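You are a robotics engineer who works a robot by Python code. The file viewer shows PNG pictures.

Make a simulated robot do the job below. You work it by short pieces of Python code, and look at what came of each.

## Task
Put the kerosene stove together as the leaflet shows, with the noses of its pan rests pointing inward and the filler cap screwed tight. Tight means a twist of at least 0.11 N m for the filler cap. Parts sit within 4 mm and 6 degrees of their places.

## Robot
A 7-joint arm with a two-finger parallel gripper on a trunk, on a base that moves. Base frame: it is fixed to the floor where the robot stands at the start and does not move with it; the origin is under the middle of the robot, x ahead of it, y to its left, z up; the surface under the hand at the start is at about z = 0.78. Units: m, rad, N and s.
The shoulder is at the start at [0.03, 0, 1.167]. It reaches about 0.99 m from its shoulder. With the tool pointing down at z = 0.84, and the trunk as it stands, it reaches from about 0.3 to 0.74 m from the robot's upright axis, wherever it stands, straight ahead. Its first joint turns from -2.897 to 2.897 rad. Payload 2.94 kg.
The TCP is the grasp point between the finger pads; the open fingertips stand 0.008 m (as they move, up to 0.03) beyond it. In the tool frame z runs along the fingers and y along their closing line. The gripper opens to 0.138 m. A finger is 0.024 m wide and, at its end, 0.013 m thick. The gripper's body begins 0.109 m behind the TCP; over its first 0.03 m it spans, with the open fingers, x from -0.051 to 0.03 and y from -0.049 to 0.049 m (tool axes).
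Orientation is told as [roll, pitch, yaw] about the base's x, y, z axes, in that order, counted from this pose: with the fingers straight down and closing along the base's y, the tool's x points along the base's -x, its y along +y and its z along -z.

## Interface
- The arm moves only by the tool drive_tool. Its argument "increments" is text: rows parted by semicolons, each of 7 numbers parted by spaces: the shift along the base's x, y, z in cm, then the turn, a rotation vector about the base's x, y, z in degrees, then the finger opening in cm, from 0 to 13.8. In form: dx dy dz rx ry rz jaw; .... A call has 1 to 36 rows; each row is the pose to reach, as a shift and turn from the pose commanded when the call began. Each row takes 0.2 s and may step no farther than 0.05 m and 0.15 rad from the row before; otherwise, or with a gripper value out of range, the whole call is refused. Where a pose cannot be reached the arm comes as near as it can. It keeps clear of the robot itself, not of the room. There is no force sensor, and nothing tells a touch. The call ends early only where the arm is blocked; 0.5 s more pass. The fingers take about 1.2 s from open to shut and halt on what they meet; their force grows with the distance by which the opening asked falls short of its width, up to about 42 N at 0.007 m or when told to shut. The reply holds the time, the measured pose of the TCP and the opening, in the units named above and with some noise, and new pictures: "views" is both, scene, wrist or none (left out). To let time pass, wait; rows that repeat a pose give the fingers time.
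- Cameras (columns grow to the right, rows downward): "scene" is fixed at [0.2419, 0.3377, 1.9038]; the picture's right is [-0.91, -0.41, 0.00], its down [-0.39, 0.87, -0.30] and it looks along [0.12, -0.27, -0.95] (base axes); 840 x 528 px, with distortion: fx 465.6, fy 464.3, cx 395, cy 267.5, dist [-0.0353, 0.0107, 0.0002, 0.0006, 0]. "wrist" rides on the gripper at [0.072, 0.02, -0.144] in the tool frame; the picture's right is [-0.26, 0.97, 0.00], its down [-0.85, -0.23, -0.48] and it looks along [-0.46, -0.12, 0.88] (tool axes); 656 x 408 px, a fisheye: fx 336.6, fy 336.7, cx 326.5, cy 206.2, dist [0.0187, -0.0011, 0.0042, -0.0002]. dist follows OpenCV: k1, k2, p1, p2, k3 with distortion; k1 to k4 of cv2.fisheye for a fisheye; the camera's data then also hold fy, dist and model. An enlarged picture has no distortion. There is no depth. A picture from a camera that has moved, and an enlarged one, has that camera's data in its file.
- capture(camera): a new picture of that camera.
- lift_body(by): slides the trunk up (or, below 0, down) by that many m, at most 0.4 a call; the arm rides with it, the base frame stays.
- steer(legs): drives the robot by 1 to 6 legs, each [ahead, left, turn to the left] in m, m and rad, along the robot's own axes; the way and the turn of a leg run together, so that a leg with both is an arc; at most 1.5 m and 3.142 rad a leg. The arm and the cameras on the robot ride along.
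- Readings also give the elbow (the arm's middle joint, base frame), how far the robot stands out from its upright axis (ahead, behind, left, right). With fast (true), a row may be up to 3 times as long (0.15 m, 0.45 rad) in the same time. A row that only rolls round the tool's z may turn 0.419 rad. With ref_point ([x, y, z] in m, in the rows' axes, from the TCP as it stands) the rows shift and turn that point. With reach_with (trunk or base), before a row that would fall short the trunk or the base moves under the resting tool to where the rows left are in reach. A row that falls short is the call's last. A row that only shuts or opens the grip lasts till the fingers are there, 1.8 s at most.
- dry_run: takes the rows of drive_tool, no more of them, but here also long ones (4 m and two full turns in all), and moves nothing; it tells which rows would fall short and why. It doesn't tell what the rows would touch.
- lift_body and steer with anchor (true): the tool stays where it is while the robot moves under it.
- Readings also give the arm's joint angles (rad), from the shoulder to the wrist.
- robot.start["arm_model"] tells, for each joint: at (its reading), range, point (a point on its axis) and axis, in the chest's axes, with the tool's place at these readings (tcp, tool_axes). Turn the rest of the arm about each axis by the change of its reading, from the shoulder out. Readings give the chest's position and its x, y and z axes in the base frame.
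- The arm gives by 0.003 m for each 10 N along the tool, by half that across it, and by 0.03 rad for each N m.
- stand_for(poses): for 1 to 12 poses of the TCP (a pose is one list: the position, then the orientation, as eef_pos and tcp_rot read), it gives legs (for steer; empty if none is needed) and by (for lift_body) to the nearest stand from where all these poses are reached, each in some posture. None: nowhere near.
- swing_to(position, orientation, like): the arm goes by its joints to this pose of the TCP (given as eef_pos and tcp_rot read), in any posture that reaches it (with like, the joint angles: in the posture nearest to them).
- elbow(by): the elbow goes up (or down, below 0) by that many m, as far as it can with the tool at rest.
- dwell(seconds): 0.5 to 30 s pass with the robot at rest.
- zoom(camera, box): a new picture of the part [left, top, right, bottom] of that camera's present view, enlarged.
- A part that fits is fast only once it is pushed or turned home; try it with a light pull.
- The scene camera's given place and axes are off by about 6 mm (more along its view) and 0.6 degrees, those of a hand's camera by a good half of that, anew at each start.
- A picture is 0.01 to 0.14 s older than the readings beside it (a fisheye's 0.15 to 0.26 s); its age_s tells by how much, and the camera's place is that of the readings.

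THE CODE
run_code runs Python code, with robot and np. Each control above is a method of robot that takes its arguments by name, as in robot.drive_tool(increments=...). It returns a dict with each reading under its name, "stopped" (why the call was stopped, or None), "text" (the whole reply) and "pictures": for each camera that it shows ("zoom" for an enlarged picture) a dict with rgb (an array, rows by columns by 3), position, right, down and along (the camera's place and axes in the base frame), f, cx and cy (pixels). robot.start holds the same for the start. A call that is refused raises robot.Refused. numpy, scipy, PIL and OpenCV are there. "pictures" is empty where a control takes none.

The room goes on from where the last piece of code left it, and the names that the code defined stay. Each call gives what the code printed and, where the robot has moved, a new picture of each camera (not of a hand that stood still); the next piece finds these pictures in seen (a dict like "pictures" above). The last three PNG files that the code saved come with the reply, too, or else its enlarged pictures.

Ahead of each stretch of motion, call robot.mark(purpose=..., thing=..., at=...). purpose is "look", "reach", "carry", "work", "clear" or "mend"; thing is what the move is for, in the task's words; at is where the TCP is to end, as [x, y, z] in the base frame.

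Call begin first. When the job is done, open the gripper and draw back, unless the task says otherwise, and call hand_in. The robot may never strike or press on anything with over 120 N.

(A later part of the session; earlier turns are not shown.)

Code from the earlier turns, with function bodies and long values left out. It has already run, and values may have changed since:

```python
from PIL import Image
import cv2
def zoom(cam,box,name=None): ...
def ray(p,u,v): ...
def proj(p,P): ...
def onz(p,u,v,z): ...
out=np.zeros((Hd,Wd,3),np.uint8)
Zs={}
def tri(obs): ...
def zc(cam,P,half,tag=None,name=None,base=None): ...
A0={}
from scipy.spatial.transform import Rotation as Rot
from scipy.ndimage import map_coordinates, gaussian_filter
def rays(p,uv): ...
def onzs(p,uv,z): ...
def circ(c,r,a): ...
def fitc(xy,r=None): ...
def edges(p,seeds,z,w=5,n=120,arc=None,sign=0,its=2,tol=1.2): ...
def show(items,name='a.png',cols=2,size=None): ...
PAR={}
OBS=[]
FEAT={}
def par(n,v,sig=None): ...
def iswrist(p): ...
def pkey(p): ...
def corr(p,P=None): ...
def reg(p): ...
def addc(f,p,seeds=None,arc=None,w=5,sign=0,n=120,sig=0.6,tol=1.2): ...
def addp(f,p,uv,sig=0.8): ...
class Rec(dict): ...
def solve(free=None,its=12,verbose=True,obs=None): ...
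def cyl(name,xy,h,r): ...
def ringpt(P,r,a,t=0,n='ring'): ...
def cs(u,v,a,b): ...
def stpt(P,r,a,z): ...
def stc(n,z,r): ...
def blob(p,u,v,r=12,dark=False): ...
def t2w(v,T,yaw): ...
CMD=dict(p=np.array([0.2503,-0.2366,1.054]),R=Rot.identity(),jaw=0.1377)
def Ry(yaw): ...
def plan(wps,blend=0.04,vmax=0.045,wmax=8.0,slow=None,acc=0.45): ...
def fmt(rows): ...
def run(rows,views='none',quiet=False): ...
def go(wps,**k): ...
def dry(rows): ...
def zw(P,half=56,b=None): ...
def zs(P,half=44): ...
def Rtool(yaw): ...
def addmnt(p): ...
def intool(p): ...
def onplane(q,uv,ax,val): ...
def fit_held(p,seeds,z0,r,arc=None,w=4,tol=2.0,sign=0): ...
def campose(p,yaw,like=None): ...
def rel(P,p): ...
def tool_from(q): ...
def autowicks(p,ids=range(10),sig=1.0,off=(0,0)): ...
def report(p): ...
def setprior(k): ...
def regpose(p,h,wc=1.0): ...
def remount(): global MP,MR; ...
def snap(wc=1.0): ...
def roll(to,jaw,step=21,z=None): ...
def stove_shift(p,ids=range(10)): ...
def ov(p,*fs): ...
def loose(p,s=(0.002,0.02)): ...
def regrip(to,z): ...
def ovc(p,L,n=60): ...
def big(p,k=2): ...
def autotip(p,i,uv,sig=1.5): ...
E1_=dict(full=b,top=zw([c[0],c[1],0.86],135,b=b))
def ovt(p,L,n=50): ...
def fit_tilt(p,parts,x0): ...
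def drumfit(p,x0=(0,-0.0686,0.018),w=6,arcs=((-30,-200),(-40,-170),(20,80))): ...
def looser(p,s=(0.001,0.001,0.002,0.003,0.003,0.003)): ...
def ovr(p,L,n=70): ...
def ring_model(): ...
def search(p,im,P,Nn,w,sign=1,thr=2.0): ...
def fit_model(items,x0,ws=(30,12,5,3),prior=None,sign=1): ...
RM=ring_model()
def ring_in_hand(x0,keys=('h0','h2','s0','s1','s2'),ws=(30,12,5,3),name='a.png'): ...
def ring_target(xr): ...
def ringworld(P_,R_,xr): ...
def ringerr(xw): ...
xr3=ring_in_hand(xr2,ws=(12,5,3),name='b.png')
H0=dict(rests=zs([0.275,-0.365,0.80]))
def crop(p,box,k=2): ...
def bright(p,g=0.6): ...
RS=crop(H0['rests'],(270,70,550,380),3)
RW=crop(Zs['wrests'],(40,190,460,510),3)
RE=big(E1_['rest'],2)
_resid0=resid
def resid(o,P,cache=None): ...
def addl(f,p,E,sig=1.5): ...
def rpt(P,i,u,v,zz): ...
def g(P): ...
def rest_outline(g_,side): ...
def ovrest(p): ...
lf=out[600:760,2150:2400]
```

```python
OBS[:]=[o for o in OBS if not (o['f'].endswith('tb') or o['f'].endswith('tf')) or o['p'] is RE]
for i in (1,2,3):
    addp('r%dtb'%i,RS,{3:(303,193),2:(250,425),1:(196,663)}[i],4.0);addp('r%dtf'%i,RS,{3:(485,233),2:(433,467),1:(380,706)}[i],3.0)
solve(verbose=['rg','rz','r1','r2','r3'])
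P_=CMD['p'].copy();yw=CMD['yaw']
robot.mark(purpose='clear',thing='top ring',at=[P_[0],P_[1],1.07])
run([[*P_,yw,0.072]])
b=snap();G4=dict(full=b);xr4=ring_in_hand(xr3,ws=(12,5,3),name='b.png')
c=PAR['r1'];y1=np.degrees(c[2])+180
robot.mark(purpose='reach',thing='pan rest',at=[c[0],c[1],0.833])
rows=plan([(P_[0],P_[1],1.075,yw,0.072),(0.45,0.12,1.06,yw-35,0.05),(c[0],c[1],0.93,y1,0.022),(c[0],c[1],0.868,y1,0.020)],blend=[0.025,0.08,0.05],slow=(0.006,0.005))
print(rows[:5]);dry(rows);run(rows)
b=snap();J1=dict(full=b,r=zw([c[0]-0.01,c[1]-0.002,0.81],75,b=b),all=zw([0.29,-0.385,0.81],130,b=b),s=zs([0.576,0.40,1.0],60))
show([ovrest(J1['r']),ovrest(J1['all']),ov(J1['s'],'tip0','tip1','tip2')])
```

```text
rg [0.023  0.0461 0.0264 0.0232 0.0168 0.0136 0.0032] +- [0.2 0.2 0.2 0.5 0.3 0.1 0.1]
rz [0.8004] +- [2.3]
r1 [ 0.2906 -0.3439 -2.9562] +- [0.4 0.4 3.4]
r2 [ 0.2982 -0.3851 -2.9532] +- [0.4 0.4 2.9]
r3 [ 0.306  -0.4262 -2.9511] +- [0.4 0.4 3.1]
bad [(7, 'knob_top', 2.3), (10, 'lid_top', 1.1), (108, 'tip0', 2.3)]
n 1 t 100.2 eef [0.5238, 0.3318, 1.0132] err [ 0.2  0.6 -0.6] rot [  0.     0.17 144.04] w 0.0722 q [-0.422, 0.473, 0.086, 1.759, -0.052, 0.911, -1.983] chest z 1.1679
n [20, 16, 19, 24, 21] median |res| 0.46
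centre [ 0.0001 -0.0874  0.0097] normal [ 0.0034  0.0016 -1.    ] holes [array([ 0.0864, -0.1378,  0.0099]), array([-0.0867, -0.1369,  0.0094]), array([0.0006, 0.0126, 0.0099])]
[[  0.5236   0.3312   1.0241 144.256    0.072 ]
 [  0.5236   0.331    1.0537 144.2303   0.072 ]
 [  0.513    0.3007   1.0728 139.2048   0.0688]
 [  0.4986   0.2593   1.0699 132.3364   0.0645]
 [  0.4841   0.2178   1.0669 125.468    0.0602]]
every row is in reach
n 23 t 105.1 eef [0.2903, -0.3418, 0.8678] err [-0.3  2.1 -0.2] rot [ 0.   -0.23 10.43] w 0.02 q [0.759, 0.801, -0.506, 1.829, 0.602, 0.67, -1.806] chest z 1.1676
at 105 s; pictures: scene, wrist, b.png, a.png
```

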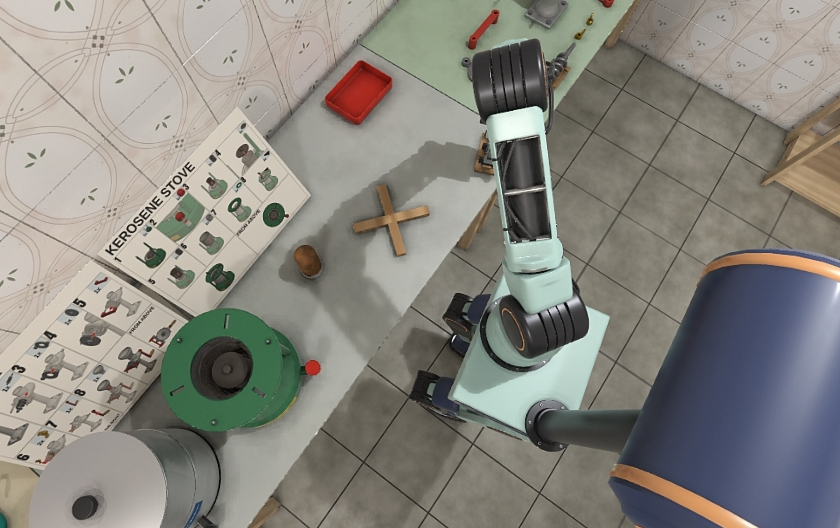

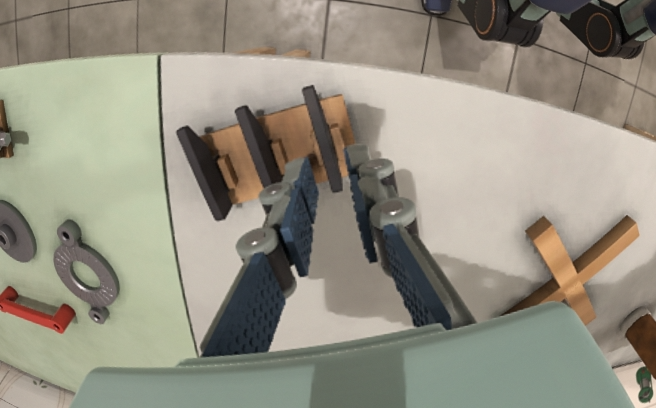

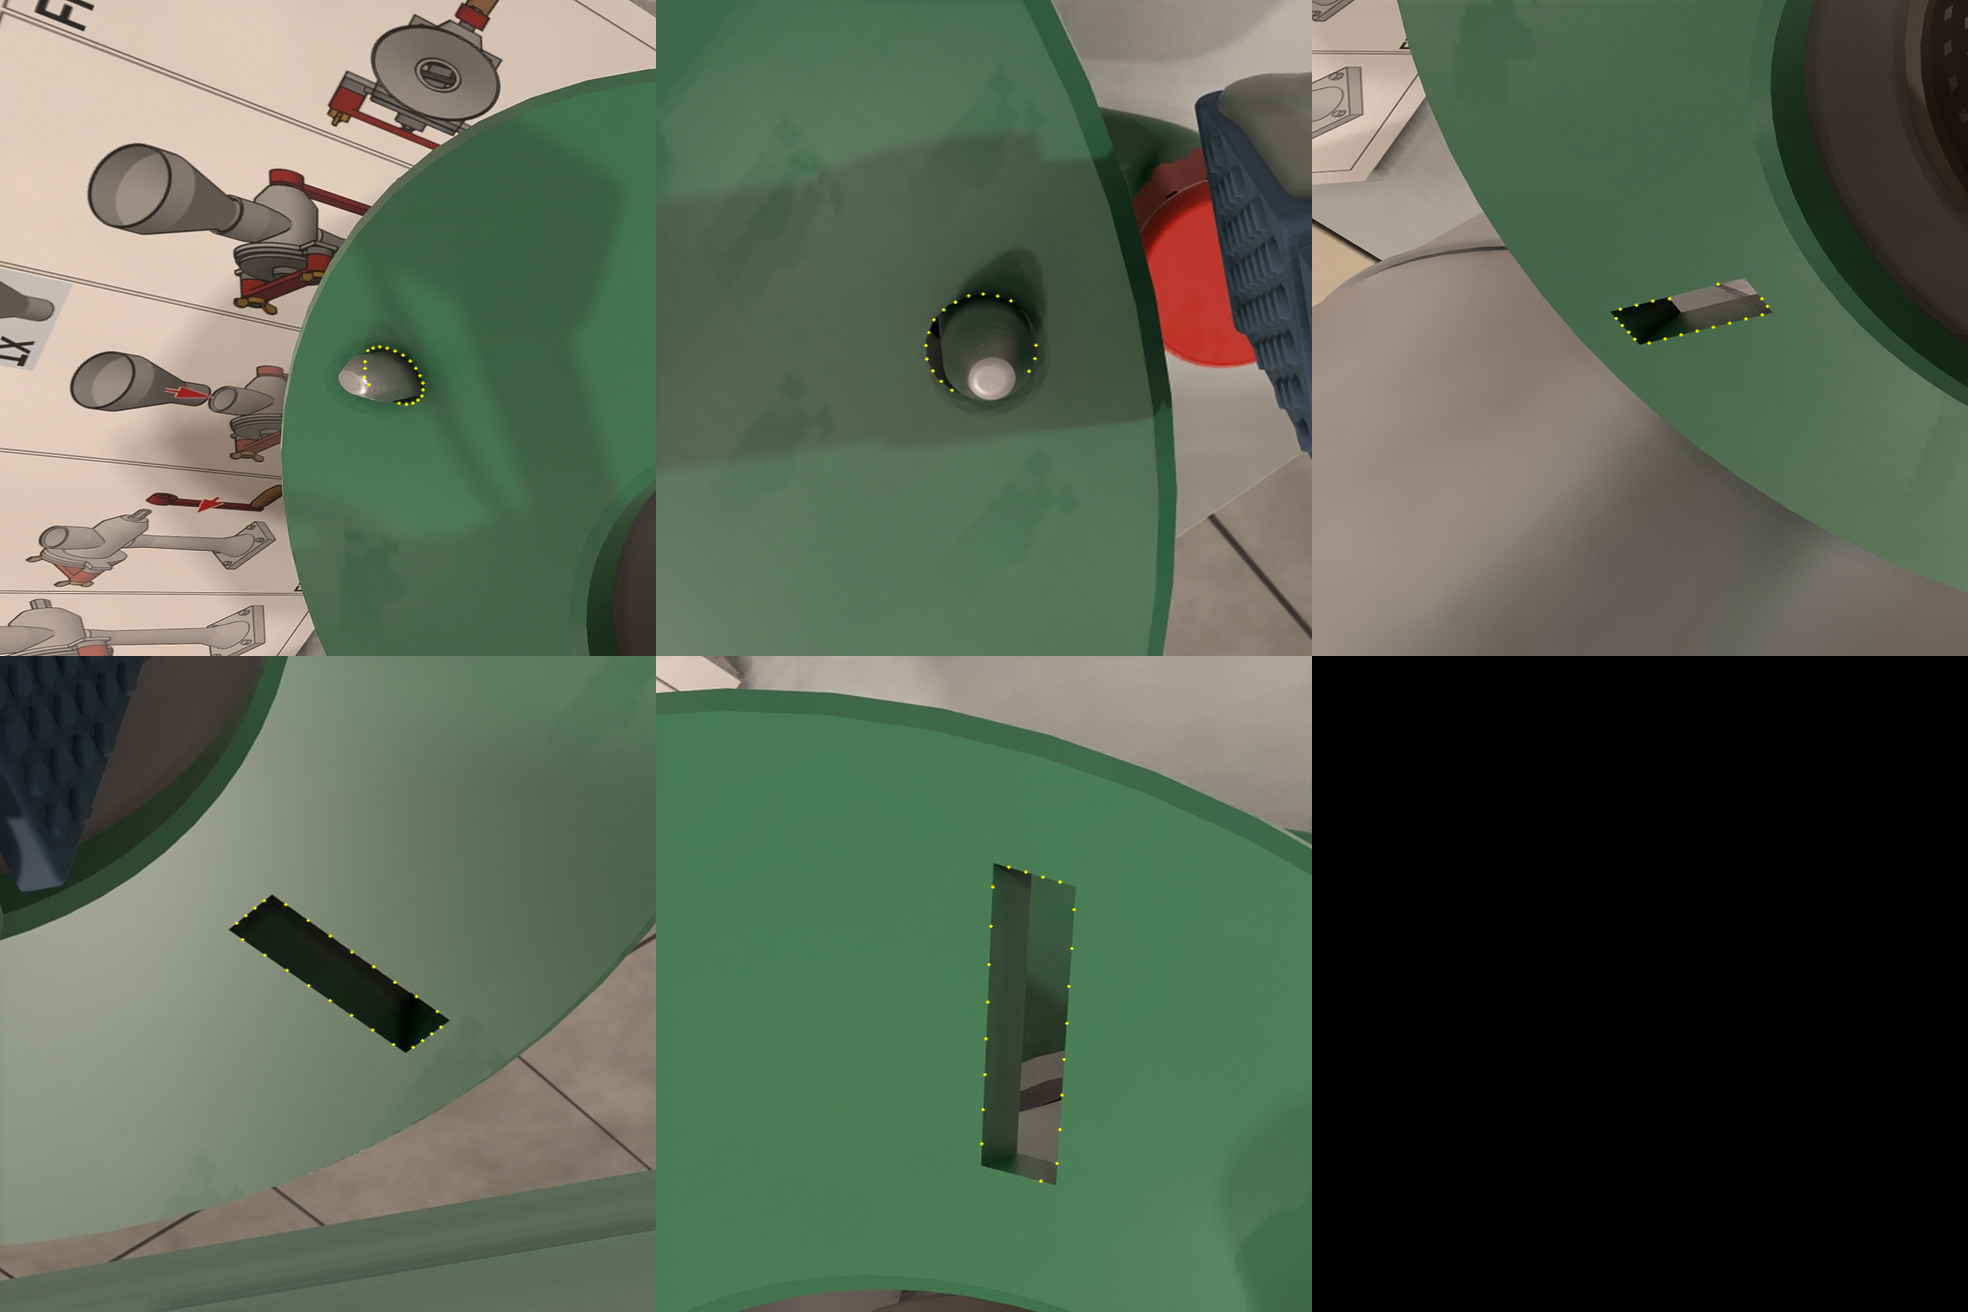

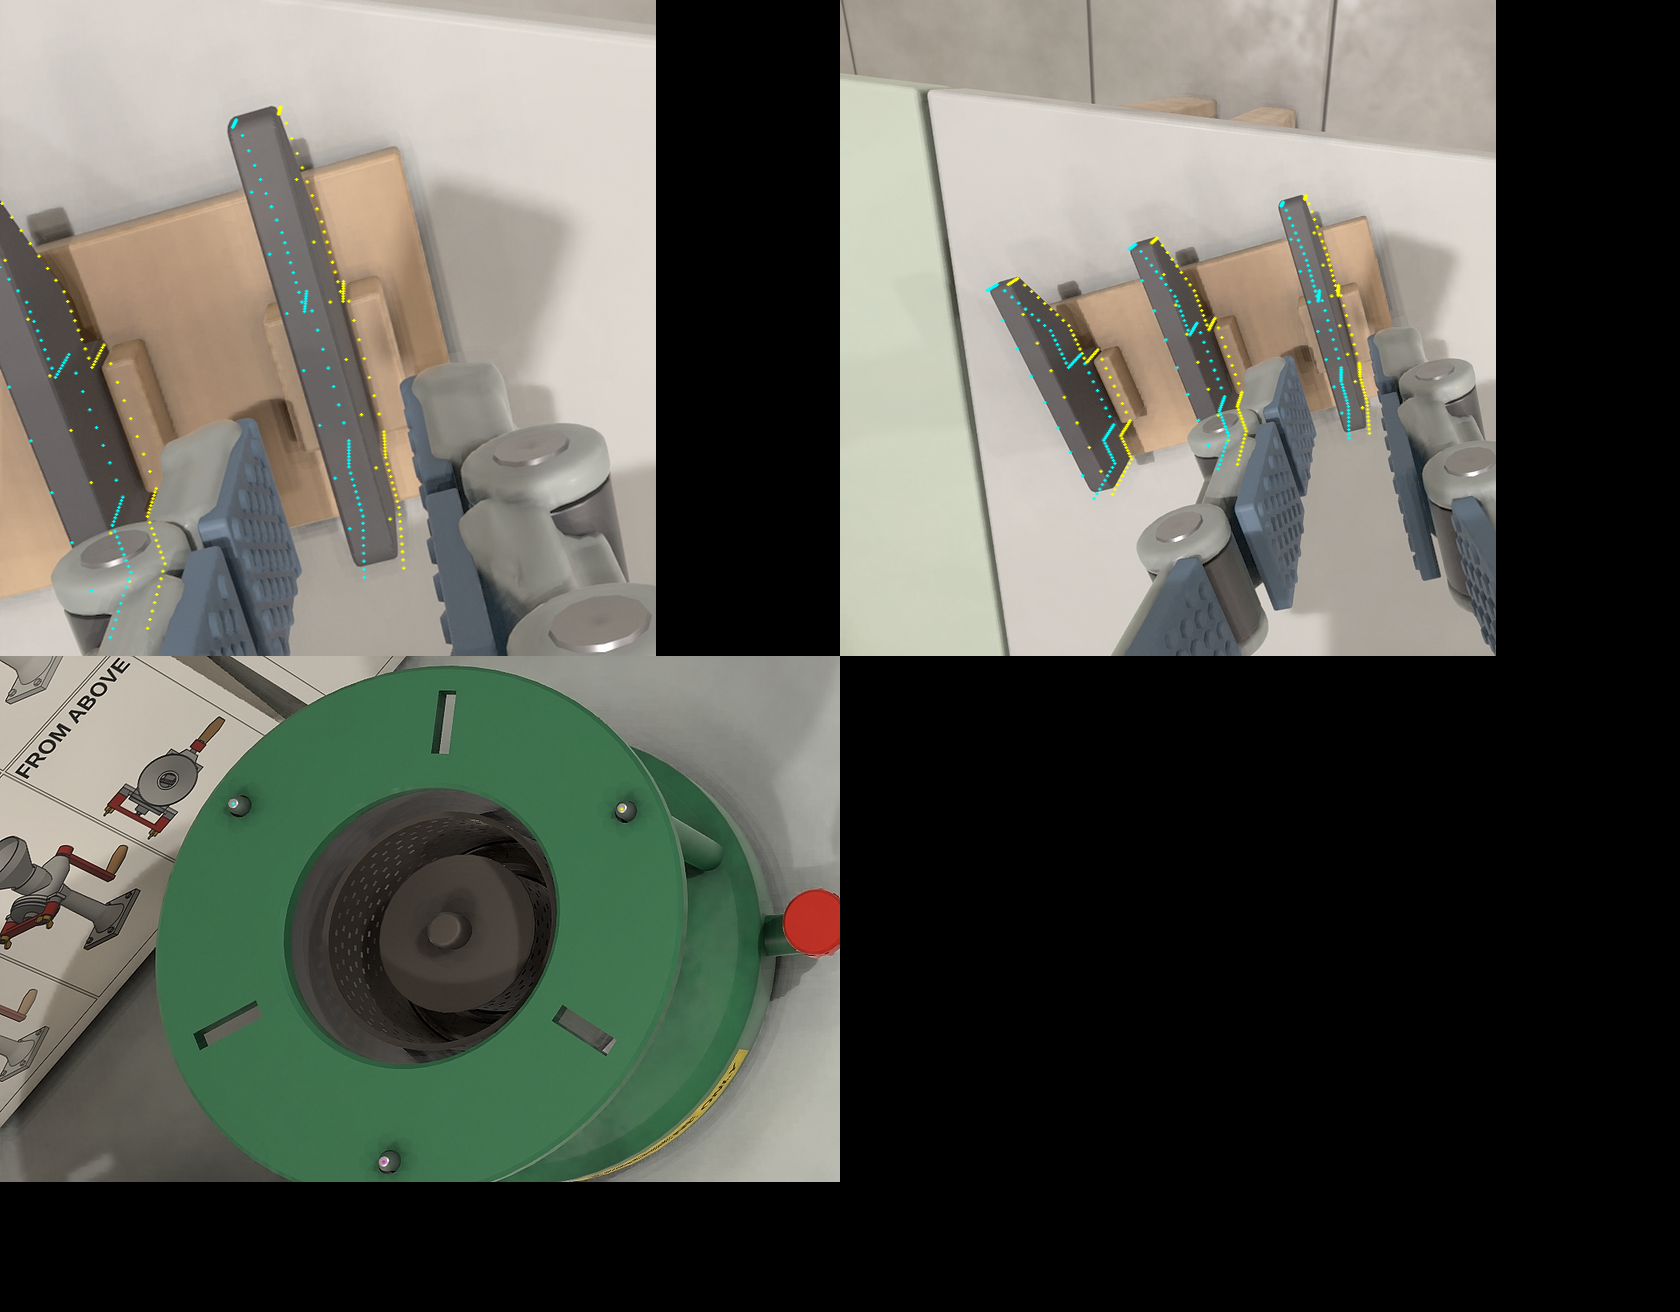

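```python
xw0=ringworld(np.array([0.5236,0.3312,1.0135]),Rtool(144.256),xr4)
xw0[3:]=[0,0,Rot.from_rotvec(xw0[3:]).as_euler('xyz')[2]];print(xw0)
sa=zs([0.57,0.45,1.003],44);sb=zs([0.59,0.35,1.003],44)
items=[(corr(sa),RM[k]) for k in ('s0','s1')]+[(corr(sb),RM['s2'])]
XW,Es=fit_model(items,xw0,ws=(5,3,3),prior=np.array([0.01,0.01,0.0003,0.001,0.001,0.1]),sign=0);print(XW);ringerr(XW)
def slot(i,xw=None):
    xw=XW if xw is None else xw
    R=Rot.from_rotvec(xw[3:]).as_matrix();az=i*2*np.pi/3+np.pi/3;er=R@[np.cos(az),np.sin(az),0]
    return xw[:3]+er*(PAR['ring_g'][4]+PAR['ring_g'][5])/2,er
for i in range(3): print(i,slot(i)[0],np.degrees(np.arctan2(*slot(i)[1][1::-1])))
x,y=CMD['p'][:2]+[0.0001,-0.0005]
robot.mark(purpose='reach',thing='pan rest',at=[x,y,0.8335])
rows=plan([(x,y,0.8335,y1,0.018)],vmax=0.016);rows=np.vstack([rows,[x,y,0.8335,y1,0.0]]);run(rows)
b=snap();J2=dict(full=b,r=zoom('wrist',[255,75,405,225]),a=zoom('wrist',[270,85,382,197]))
show([ovrest(big(J2['r']))],'a.png');show([(sa,Es[:2]),(sb,Es[2:])],'b.png')
```

```text
[ 0.5747  0.402   1.0038  0.      0.     -0.0951]
n [24, 23, 24] median |res| 0.49
[ 0.5752  0.4019  1.0038  0.0001 -0.0001 -0.0972]
holes - tips mm
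 [[-0.43  0.   -6.29]
 [-0.32  0.13 -6.29]
 [-0.48  0.16 -6.31]]
0 [0.6273 0.4747 1.0038] 54.42828166270765
1 [0.4861 0.4106 1.0038] 174.42828153810066
2 [0.6122 0.3204 1.0038] -65.57171808401218
n 6 t 107.2 eef [0.2909, -0.3441, 0.8329] err [ 0.2  0.3 -0.6] rot [ 0.   -0.23 10.54] w 0.0068 q [0.775, 0.876, -0.483, 1.813, 0.668, 0.621, -1.854] chest z 1.1681
at 107 s; pictures: scene, wrist, a.png, b.png
```

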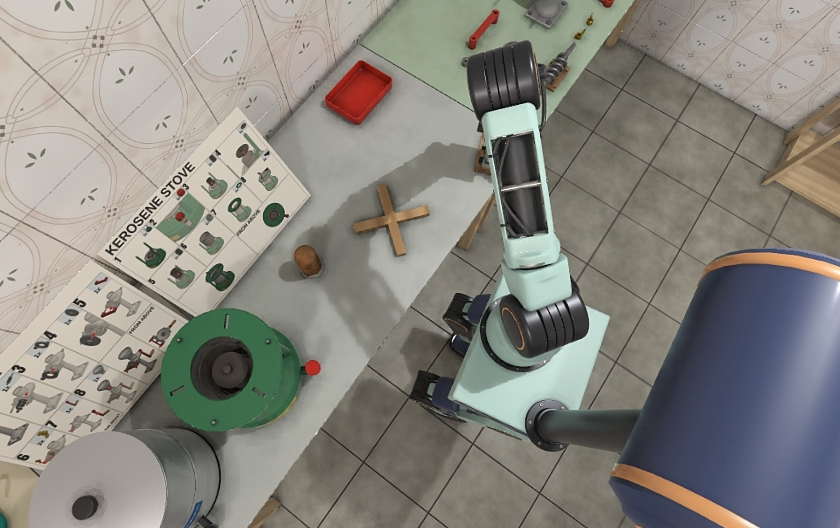

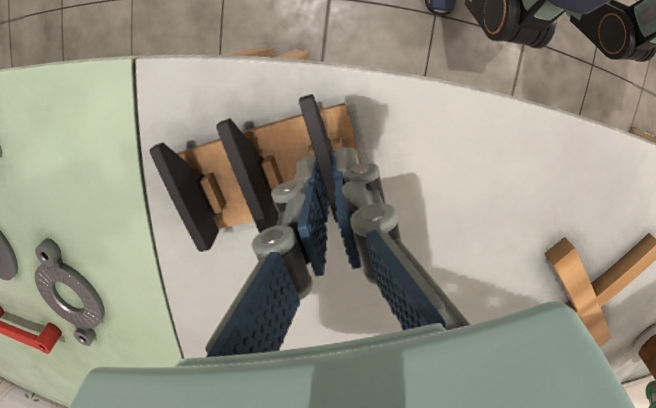

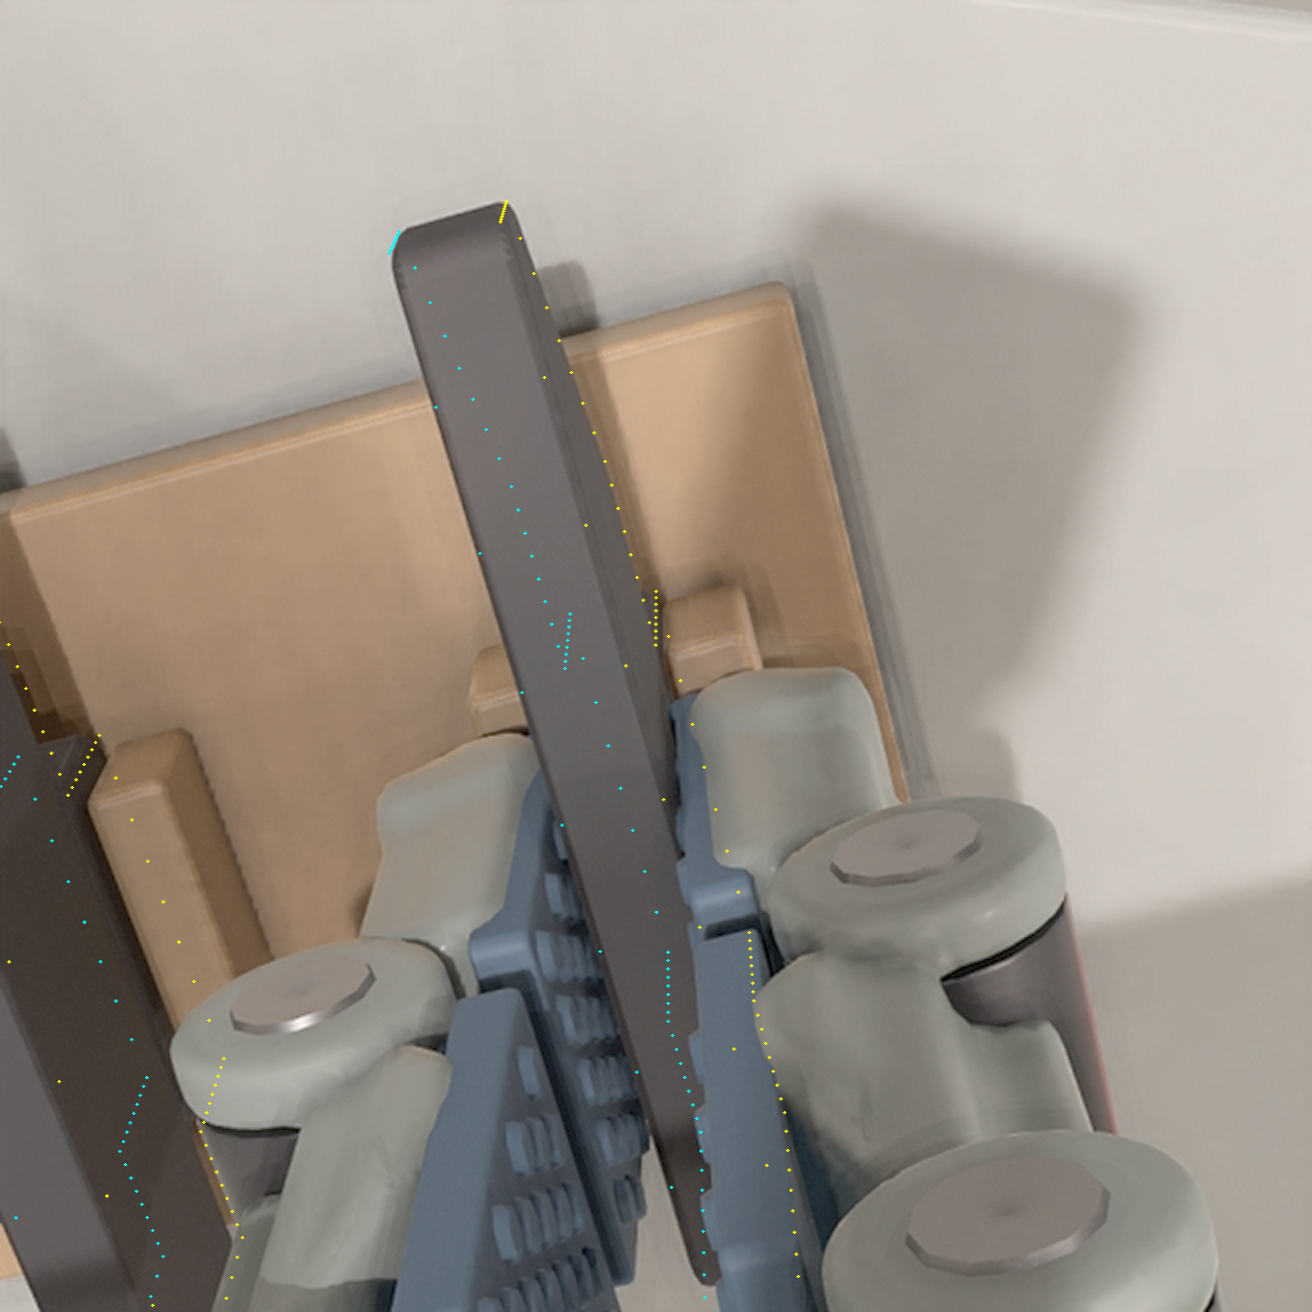

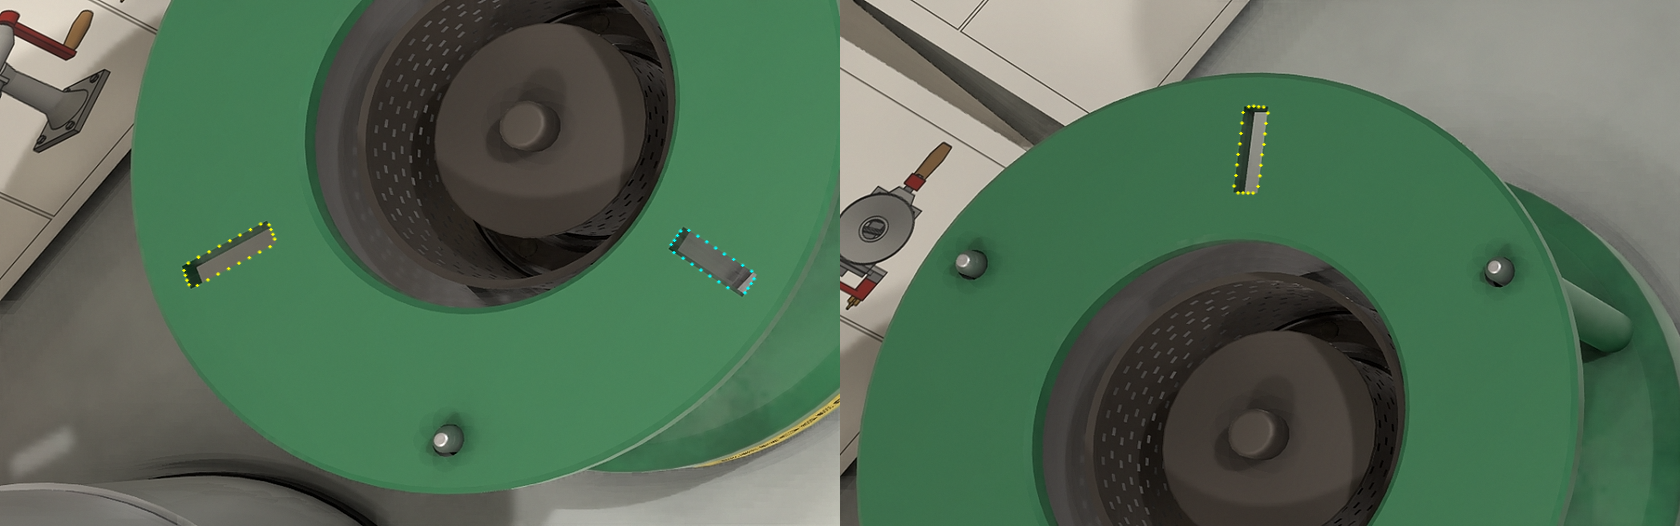

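```python
def rest_in_hand(zb=0.0331,name='c.png'):
    p=zoom('wrist',[270,85,382,197]);t=intool(p);im=gaussian_filter(p['rgb'].astype(float),(1,1,0));g_=PAR['rg']
    def edge(P,n,tg,ax,val,w):
        P=np.array(P);E,N,ok=search(t,im,P,(np.tile(n,(len(P),1)),np.tile(tg,(len(P),1))),w,sign=0)
        return E[ok],onplane(t,E[ok],ax,val)
    En,Xn=edge([[g_[1],v,zb-g_[4]] for v in np.linspace(-0.002,0.002,9)],[1,0,0],[0,1,0],2,zb-g_[4],22)
    El,Xl=edge([[u,-0.0033,zb-g_[3]] for u in np.linspace(0.018,0.042,13)],[0,-1,0],[1,0,0],2,zb-g_[3],8)
    Er,Xr=edge([[u,0.0033,zb] for u in np.linspace(0.017,0.026,7)],[0,1,0],[1,0,0],2,zb,7)
    x=np.median(Xn[:,0])-g_[1];k=np.polyfit(Xl[:,0],Xl[:,1],1)
    print('x off %.2f mm (sd %.2f); left face y at x=.03 %.2f slope %.2f deg; right face y %.2f'%(x*1000,Xn[:,0].std()*1000,np.polyval(k,0.03)*1000,np.degrees(k[0]),np.median(Xr[:,1])*1000))
    return x,np.polyval(k,0.022),np.median(Xr[:,1]),(bright(p),[En,El,Er])
h0=rest_in_hand()
def carry_rest(i,xoff,ymid):
    s,er=slot(i);yw=np.degrees(np.arctan2(er[1],er[0]));T=s[:2]-(Rtool(yw)@[xoff,0,0])[:2];P_=CMD['p'].copy()
    robot.mark(purpose='carry',thing='pan rest',at=[T[0],T[1],1.037])
    mid=P_[:2]+(T-P_[:2])*0.62
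    rows=plan([(P_[0],P_[1],0.92,CMD['yaw'],0),(mid[0],mid[1],1.105,CMD['yaw']+(yw-CMD['yaw'])*ymid,0),(T[0],T[1],1.105,yw,0),(T[0],T[1],1.058,yw,0)],blend=[0.05,0.1,0.03],slow=(0.006,0.004))
    rows=np.vstack([[P_[0],P_[1],P_[2]+0.004,CMD['yaw'],0],rows,rows[-1]])
    return rows
rows=carry_rest(0,h0[0],0.65);print(rows);dry(rows);run(rows)
b=snap();h1=rest_in_hand()
K1=dict(full=b,s=zs([0.576,0.40,1.0],60))
def ring_tool_guess():
    R=Rtool(CMD['yaw']);return np.r_[R.T@(XW[:3]-CMD['p']),Rot.from_matrix(R.T@Rot.from_rotvec(XW[3:]).as_matrix()).as_rotvec()]
xg=ring_tool_guess();Rg=Rot.from_rotvec(xg[3:]).as_matrix()
print({k:proj(intool(b),RM[k][0].mean(0)@Rg.T+xg[:3])[0].round() for k in RM})
pz=zoom('wrist',[270,85,382,197])
show([h0[3],h1[3],(bright(pz),[proj(intool(pz),RM['s0'][0]@Rg.T+xg[:3])])],cols=3)
```

```text
x off 0.72 mm (sd 0.02); left face y at x=.03 -3.18 slope 0.42 deg; right face y 3.37
[[ 0.2907 -0.3444  0.8375 10.6245  0.    ]
 [ 0.2907 -0.3444  0.8437 10.6245  0.    ]
 [ 0.2907 -0.3443  0.8729 10.6298  0.    ]
 [ 0.2957 -0.3322  0.9132 11.3087  0.    ]
 [ 0.3094 -0.2988  0.9366 13.1796  0.    ]
 [ 0.3252 -0.2605  0.9505 15.3261  0.    ]
 [ 0.3409 -0.2222  0.9645 17.4726  0.    ]
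 [ 0.3567 -0.1838  0.9784 19.6191  0.    ]
 [ 0.3724 -0.1455  0.9924 21.7656  0.    ]
 [ 0.3882 -0.1072  1.0063 23.9121  0.    ]
 [ 0.4039 -0.0689  1.0203 26.0586  0.    ]
 [ 0.4197 -0.0306  1.0342 28.2051  0.    ]
 [ 0.4354  0.0077  1.0482 30.3516  0.    ]
 [ 0.4512  0.046   1.0621 32.4981  0.    ]
 [ 0.467   0.0844  1.076  34.6442  0.    ]
 [ 0.483   0.1233  1.0878 36.7805  0.    ]
 [ 0.4992  0.1629  1.0966 38.8936  0.    ]
 [ 0.5157  0.2029  1.1023 40.9722  0.    ]
 [ 0.5323  0.2433  1.1048 43.0058  0.    ]
 [ 0.5489  0.2837  1.105  44.9986  0.    ]
 [ 0.5656  0.3241  1.105  46.9884  0.    ]
 [ 0.5822  0.3645  1.105  48.9782  0.    ]
 [ 0.5988  0.405   1.105  50.9681  0.    ]
 [ 0.6154  0.4454  1.105  52.9579  0.    ]
 [ 0.6271  0.4738  1.087  54.3572  0.    ]
 [ 0.6277  0.4753  1.0667 54.4283  0.    ]
 [ 0.6277  0.4753  1.0615 54.4283  0.    ]
 [ 0.6277  0.4753  1.058  54.4283  0.    ]
 [ 0.6277  0.4753  1.058  54.4283  0.    ]]
every row is in reach
n 29 t 113.2 eef [0.629, 0.4763, 1.057] err [ 1.3  1.  -1. ] rot [ 0.17 -0.29 54.37] w 0.0068 q [-0.703, 0.918, -0.234, 0.846, 0.192, 1.391, -0.424] chest z 1.1665
x off 0.76 mm (sd 0.02); left face y at x=.03 -3.29 slope 0.03 deg; right face y 3.47
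{'h0': array([186., 136.]), 's0': array([331., 156.]), 'h1': array([454.,  64.]), 's1': array([402., -87.]), 'h2': array([ 244., -133.]), 's2': array([149.,  -6.])}
at 113 s; pictures: scene, wrist, a.png
```

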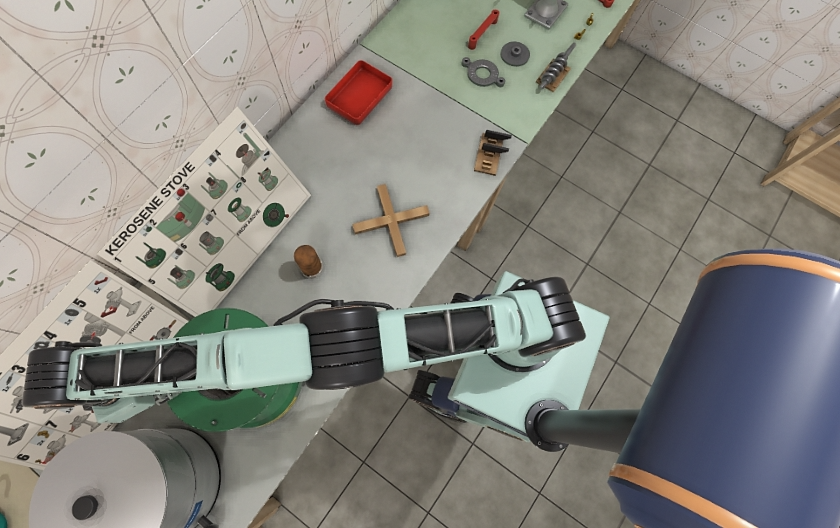

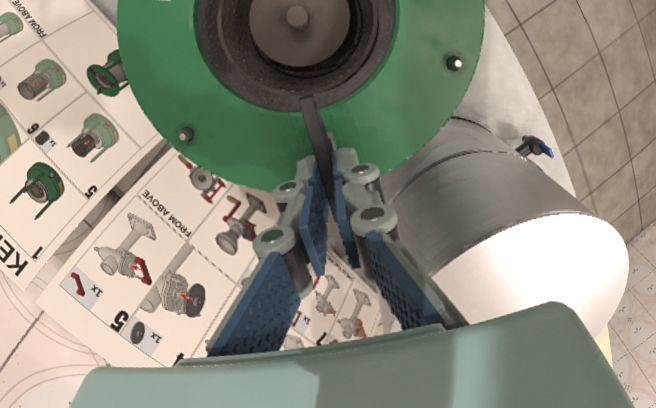

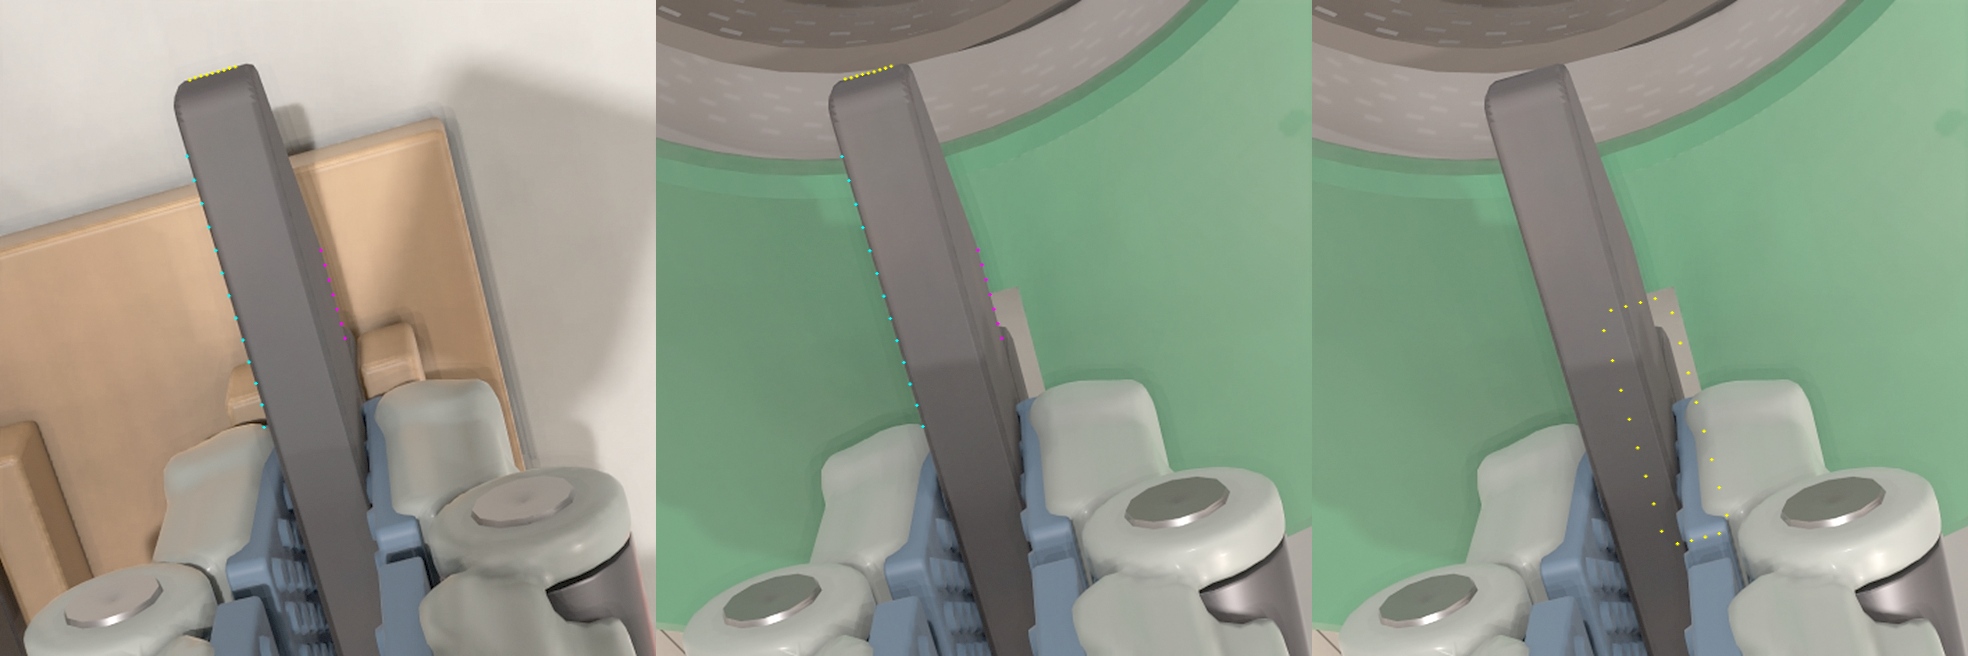

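```python
vis=[i for i in range(3) if 20<proj(corr(b),FEAT['tip%d'%i](PAR))[0][1]<300]
K1['t']={i:zw(FEAT['tip%d'%i](PAR),56,b=b) for i in vis}
K1['z']=pz
show([ov(big(crop(K1['t'][i],(228,228,460,460),1),3),'tip%d'%i) for i in vis]+[(bright(crop(pz,(290,250,420,400),5)),[])],cols=3)
```

```text
at 113 s; pictures: none, as the robot has not moved
```

```python
print(vis)
show([ov(crop(K1['t'][i],(228,228,460,460),3),'tip%d'%i) for i in vis],'k1.png',cols=2)
show([(bright(crop(pz,(290,250,420,400),5)),[])],'k2.png')
```

```text
[1, 2]
at 113 s; pictures: k1.png, k2.png
```

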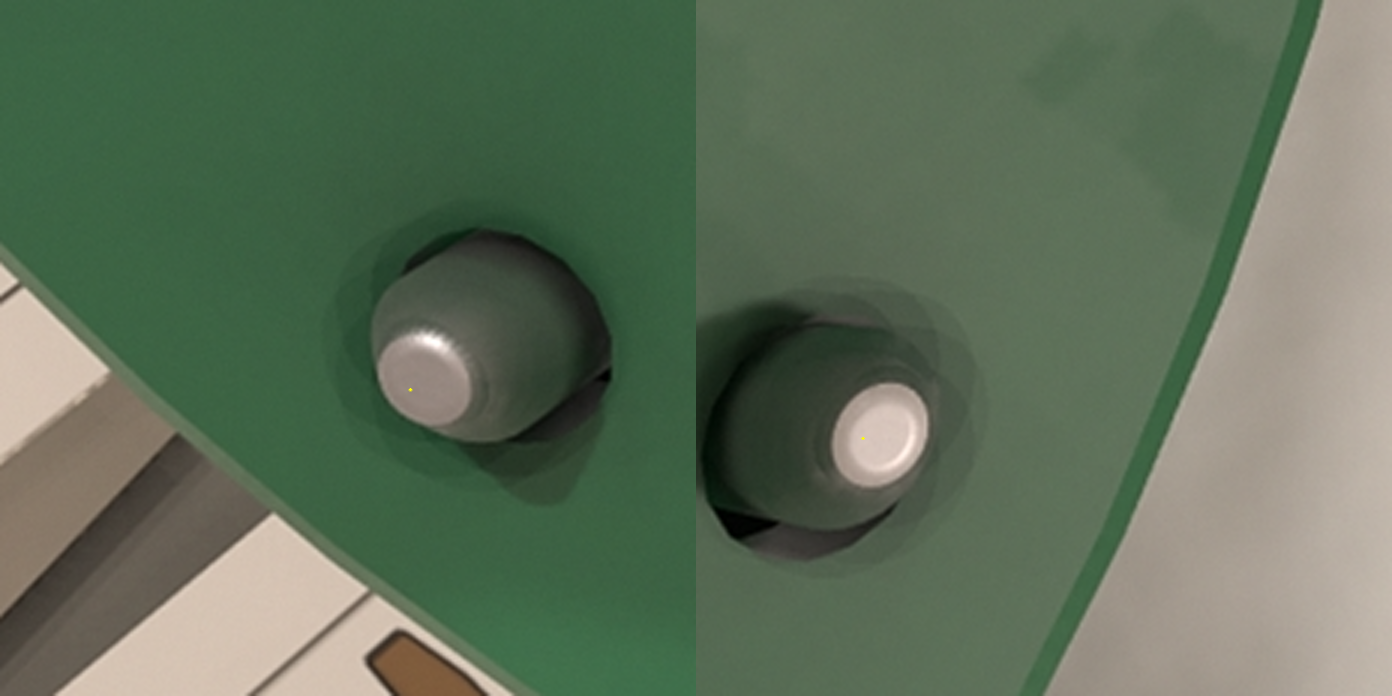

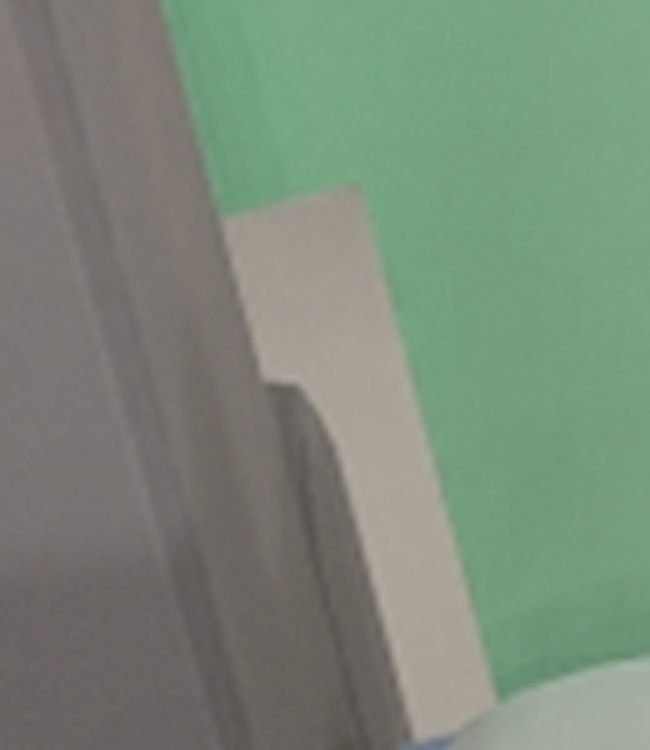

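```python
addp('tip1',crop(K1['t'][1],(228,228,460,460),3),(423,380),3);addp('tip2',crop(K1['t'][2],(228,228,460,460),3),(185,434),3)
solve(verbose=['st']);P_,R_=report(pz)
s,er=slot(0);sl=rel(s,pz);print('slot centre in tool (model)',sl)
cz=intool(crop(pz,(290,250,420,400),5))
cor=onplane(cz,[(359,182),(496,700)],2,sl[2]);print('slot corner/edge',cor,'-> centre x %.2f y %.2f'%((cor[0,0]-0.0143)*1000,(cor[:,1].mean()-0.0039)*1000))
for zt in (0.045,0.047): print('tab',zt,onplane(cz,[(297,384),(338,455),(410,735)],2,zt))
```

```text
st [ 0.5756  0.4018 -2.1906] +- [0.2 0.2 0.7]
bad [(7, 'knob_top', 2.3), (10, 'lid_top', 1.1), (108, 'tip0', 2.3)]
tool [0.6288 0.4754 1.0577] minus cmd [ 1.13  0.12 -0.34] rot err deg [ 0.13 -0.07 -0.03]
slot centre in tool (model) [0.0016 0.0008 0.0539]
slot corner/edge [[0.0159 0.0048 0.0539]
 [0.0038 0.0047 0.0539]] -> centre x 1.63 y 0.86
tab 0.045 [[0.0145 0.0031 0.045 ]
 [0.0128 0.0035 0.045 ]
 [0.0065 0.0034 0.045 ]]
tab 0.047 [[0.014  0.0029 0.047 ]
 [0.0122 0.0033 0.047 ]
 [0.0059 0.0033 0.047 ]]
at 113 s; pictures: none, as the robot has not moved
```

```python
def insert(dt,zf=1.0362):
    d=Rtool(CMD['yaw'])@np.r_[dt,0];x,y=CMD['p'][:2]+d[:2];yw=CMD['yaw'];z0=CMD['p'][2]
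    robot.mark(purpose='carry',thing='pan rest',at=[x,y,zf])
    zs_=[z0-0.0015,z0-0.004,z0-0.007,z0-0.0105,z0-0.015,zf+0.0025,zf]
    return run([[x,y,zz,yw,0] for zz in zs_])
insert([0.0009,0.0008])
b=snap(0.2);looser(b);h2=rest_in_hand()
K2=dict(t={i:zw(FEAT['tip%d'%i](PAR),56,b=b) for i in vis})
show([h2[3]]+[ov(crop(K2['t'][i],(228,228,460,460),3),'tip%d'%i) for i in vis],'k3.png',cols=3)
```

```text
n 7 t 114.9 eef [0.6267, 0.4758, 1.0371] err [0.2 0.8 0.9] rot [ 0.17 -0.29 54.37] w 0.0068 q [-0.709, 0.92, -0.23, 0.904, 0.19, 1.332, -0.428] chest z 1.1665
x off 0.78 mm (sd 0.42); left face y at x=.03 -3.18 slope -0.39 deg; right face y 3.40
at 115 s; pictures: scene, wrist
```

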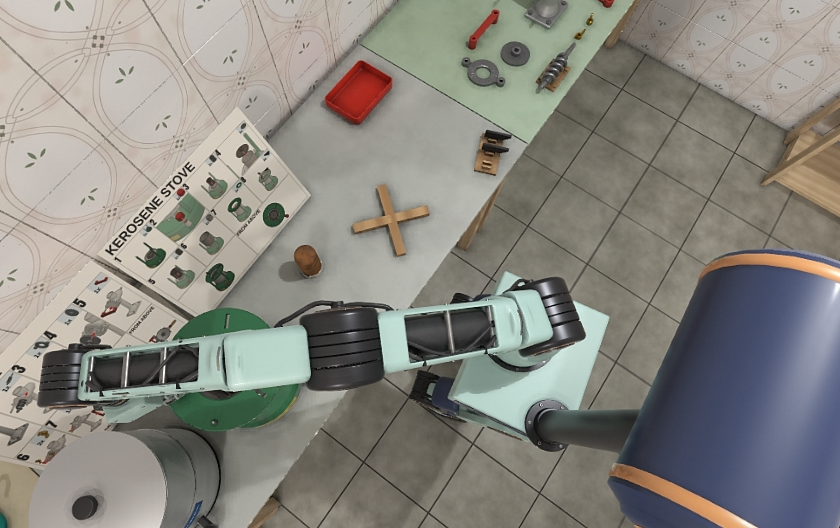

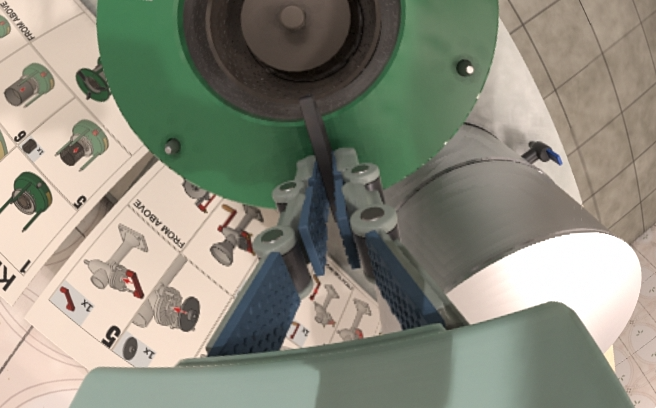

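```python
show([h1[3],h2[3]],'k3.png',cols=2)
```

```text
at 115 s; pictures: k3.png
```

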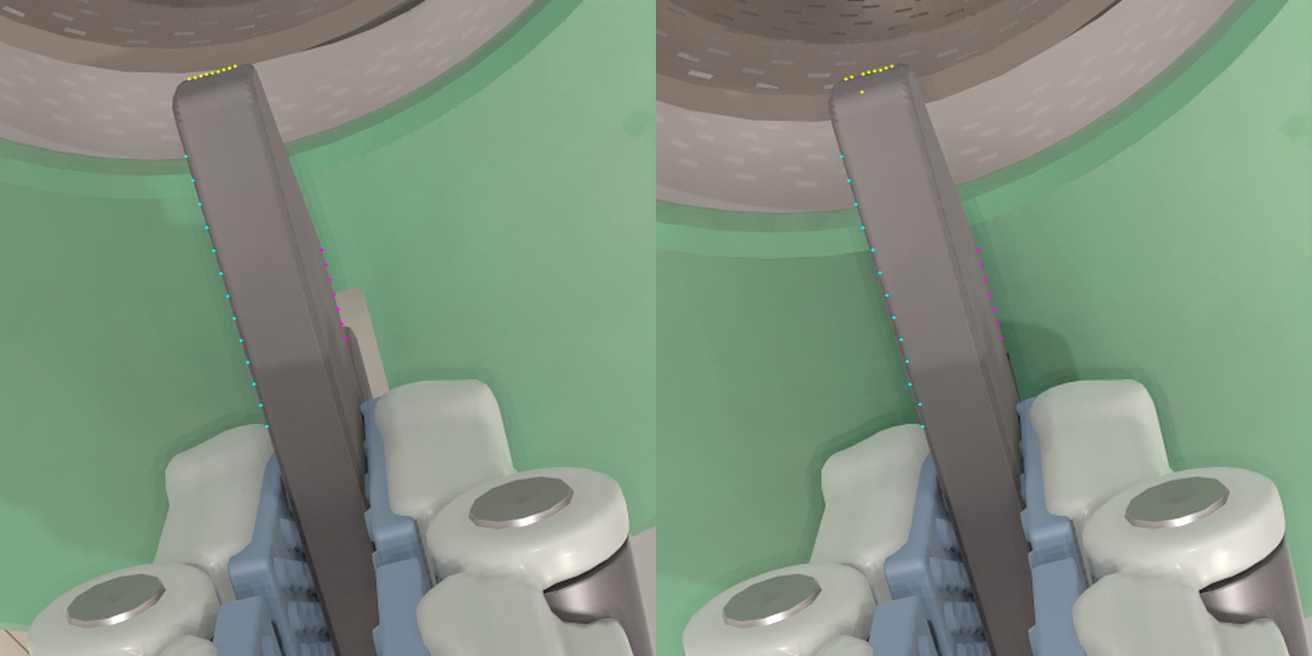

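```python
def release_and_fetch(i):
    P_=CMD['p'].copy();yw=CMD['yaw']
    robot.mark(purpose='clear',thing='pan rest',at=[P_[0],P_[1],1.08])
    run([[*P_,yw,0.02]])
    c=PAR['r%d'%i];y1=np.degrees(c[2])+180;x,y=c[0]-0.0004,c[1]-0.0005
    robot.mark(purpose='reach',thing='pan rest',at=[x,y,0.8335])
    mid=P_[:2]+(np.array([x,y])-P_[:2])*0.36
    rows=plan([(P_[0],P_[1],1.09,yw,0.02),(mid[0],mid[1],1.09,yw+(y1-yw)*0.4,0.02),(x,y,0.92,y1,0.02),(x,y,0.8335,y1,0.019)],blend=[0.022,0.08,0.04],slow=(0.03,0.012))
    rows=np.vstack([rows,[x,y,0.8335,y1,0.0]]);dry(rows);return run(rows)
release_and_fetch(2)
b=snap();h0=rest_in_hand();L1=dict(full=b,s=zs([0.576,0.40,1.0],60))
show([h0[3],(L1['s'],[])],'k4.png')
```

```text
n 1 t 115.5 eef [0.6266, 0.4757, 1.0371] err [0.1 0.7 0.9] rot [ 0.17 -0.29 54.37] w 0.0199 q [-0.709, 0.92, -0.23, 0.906, 0.19, 1.332, -0.428] chest z 1.1665
every row is in reach
n 29 t 122.1 eef [0.2978, -0.3851, 0.8343] err [-0.   0.5  0.8] rot [ 0.06 -0.17 10.71] w 0.007 q [0.82, 0.948, -0.485, 1.646, 0.625, 0.71, -1.806] chest z 1.1687
x off -0.04 mm (sd 0.02); left face y at x=.03 -3.34 slope 0.20 deg; right face y 3.42
at 122 s; pictures: scene, wrist, k4.png
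```

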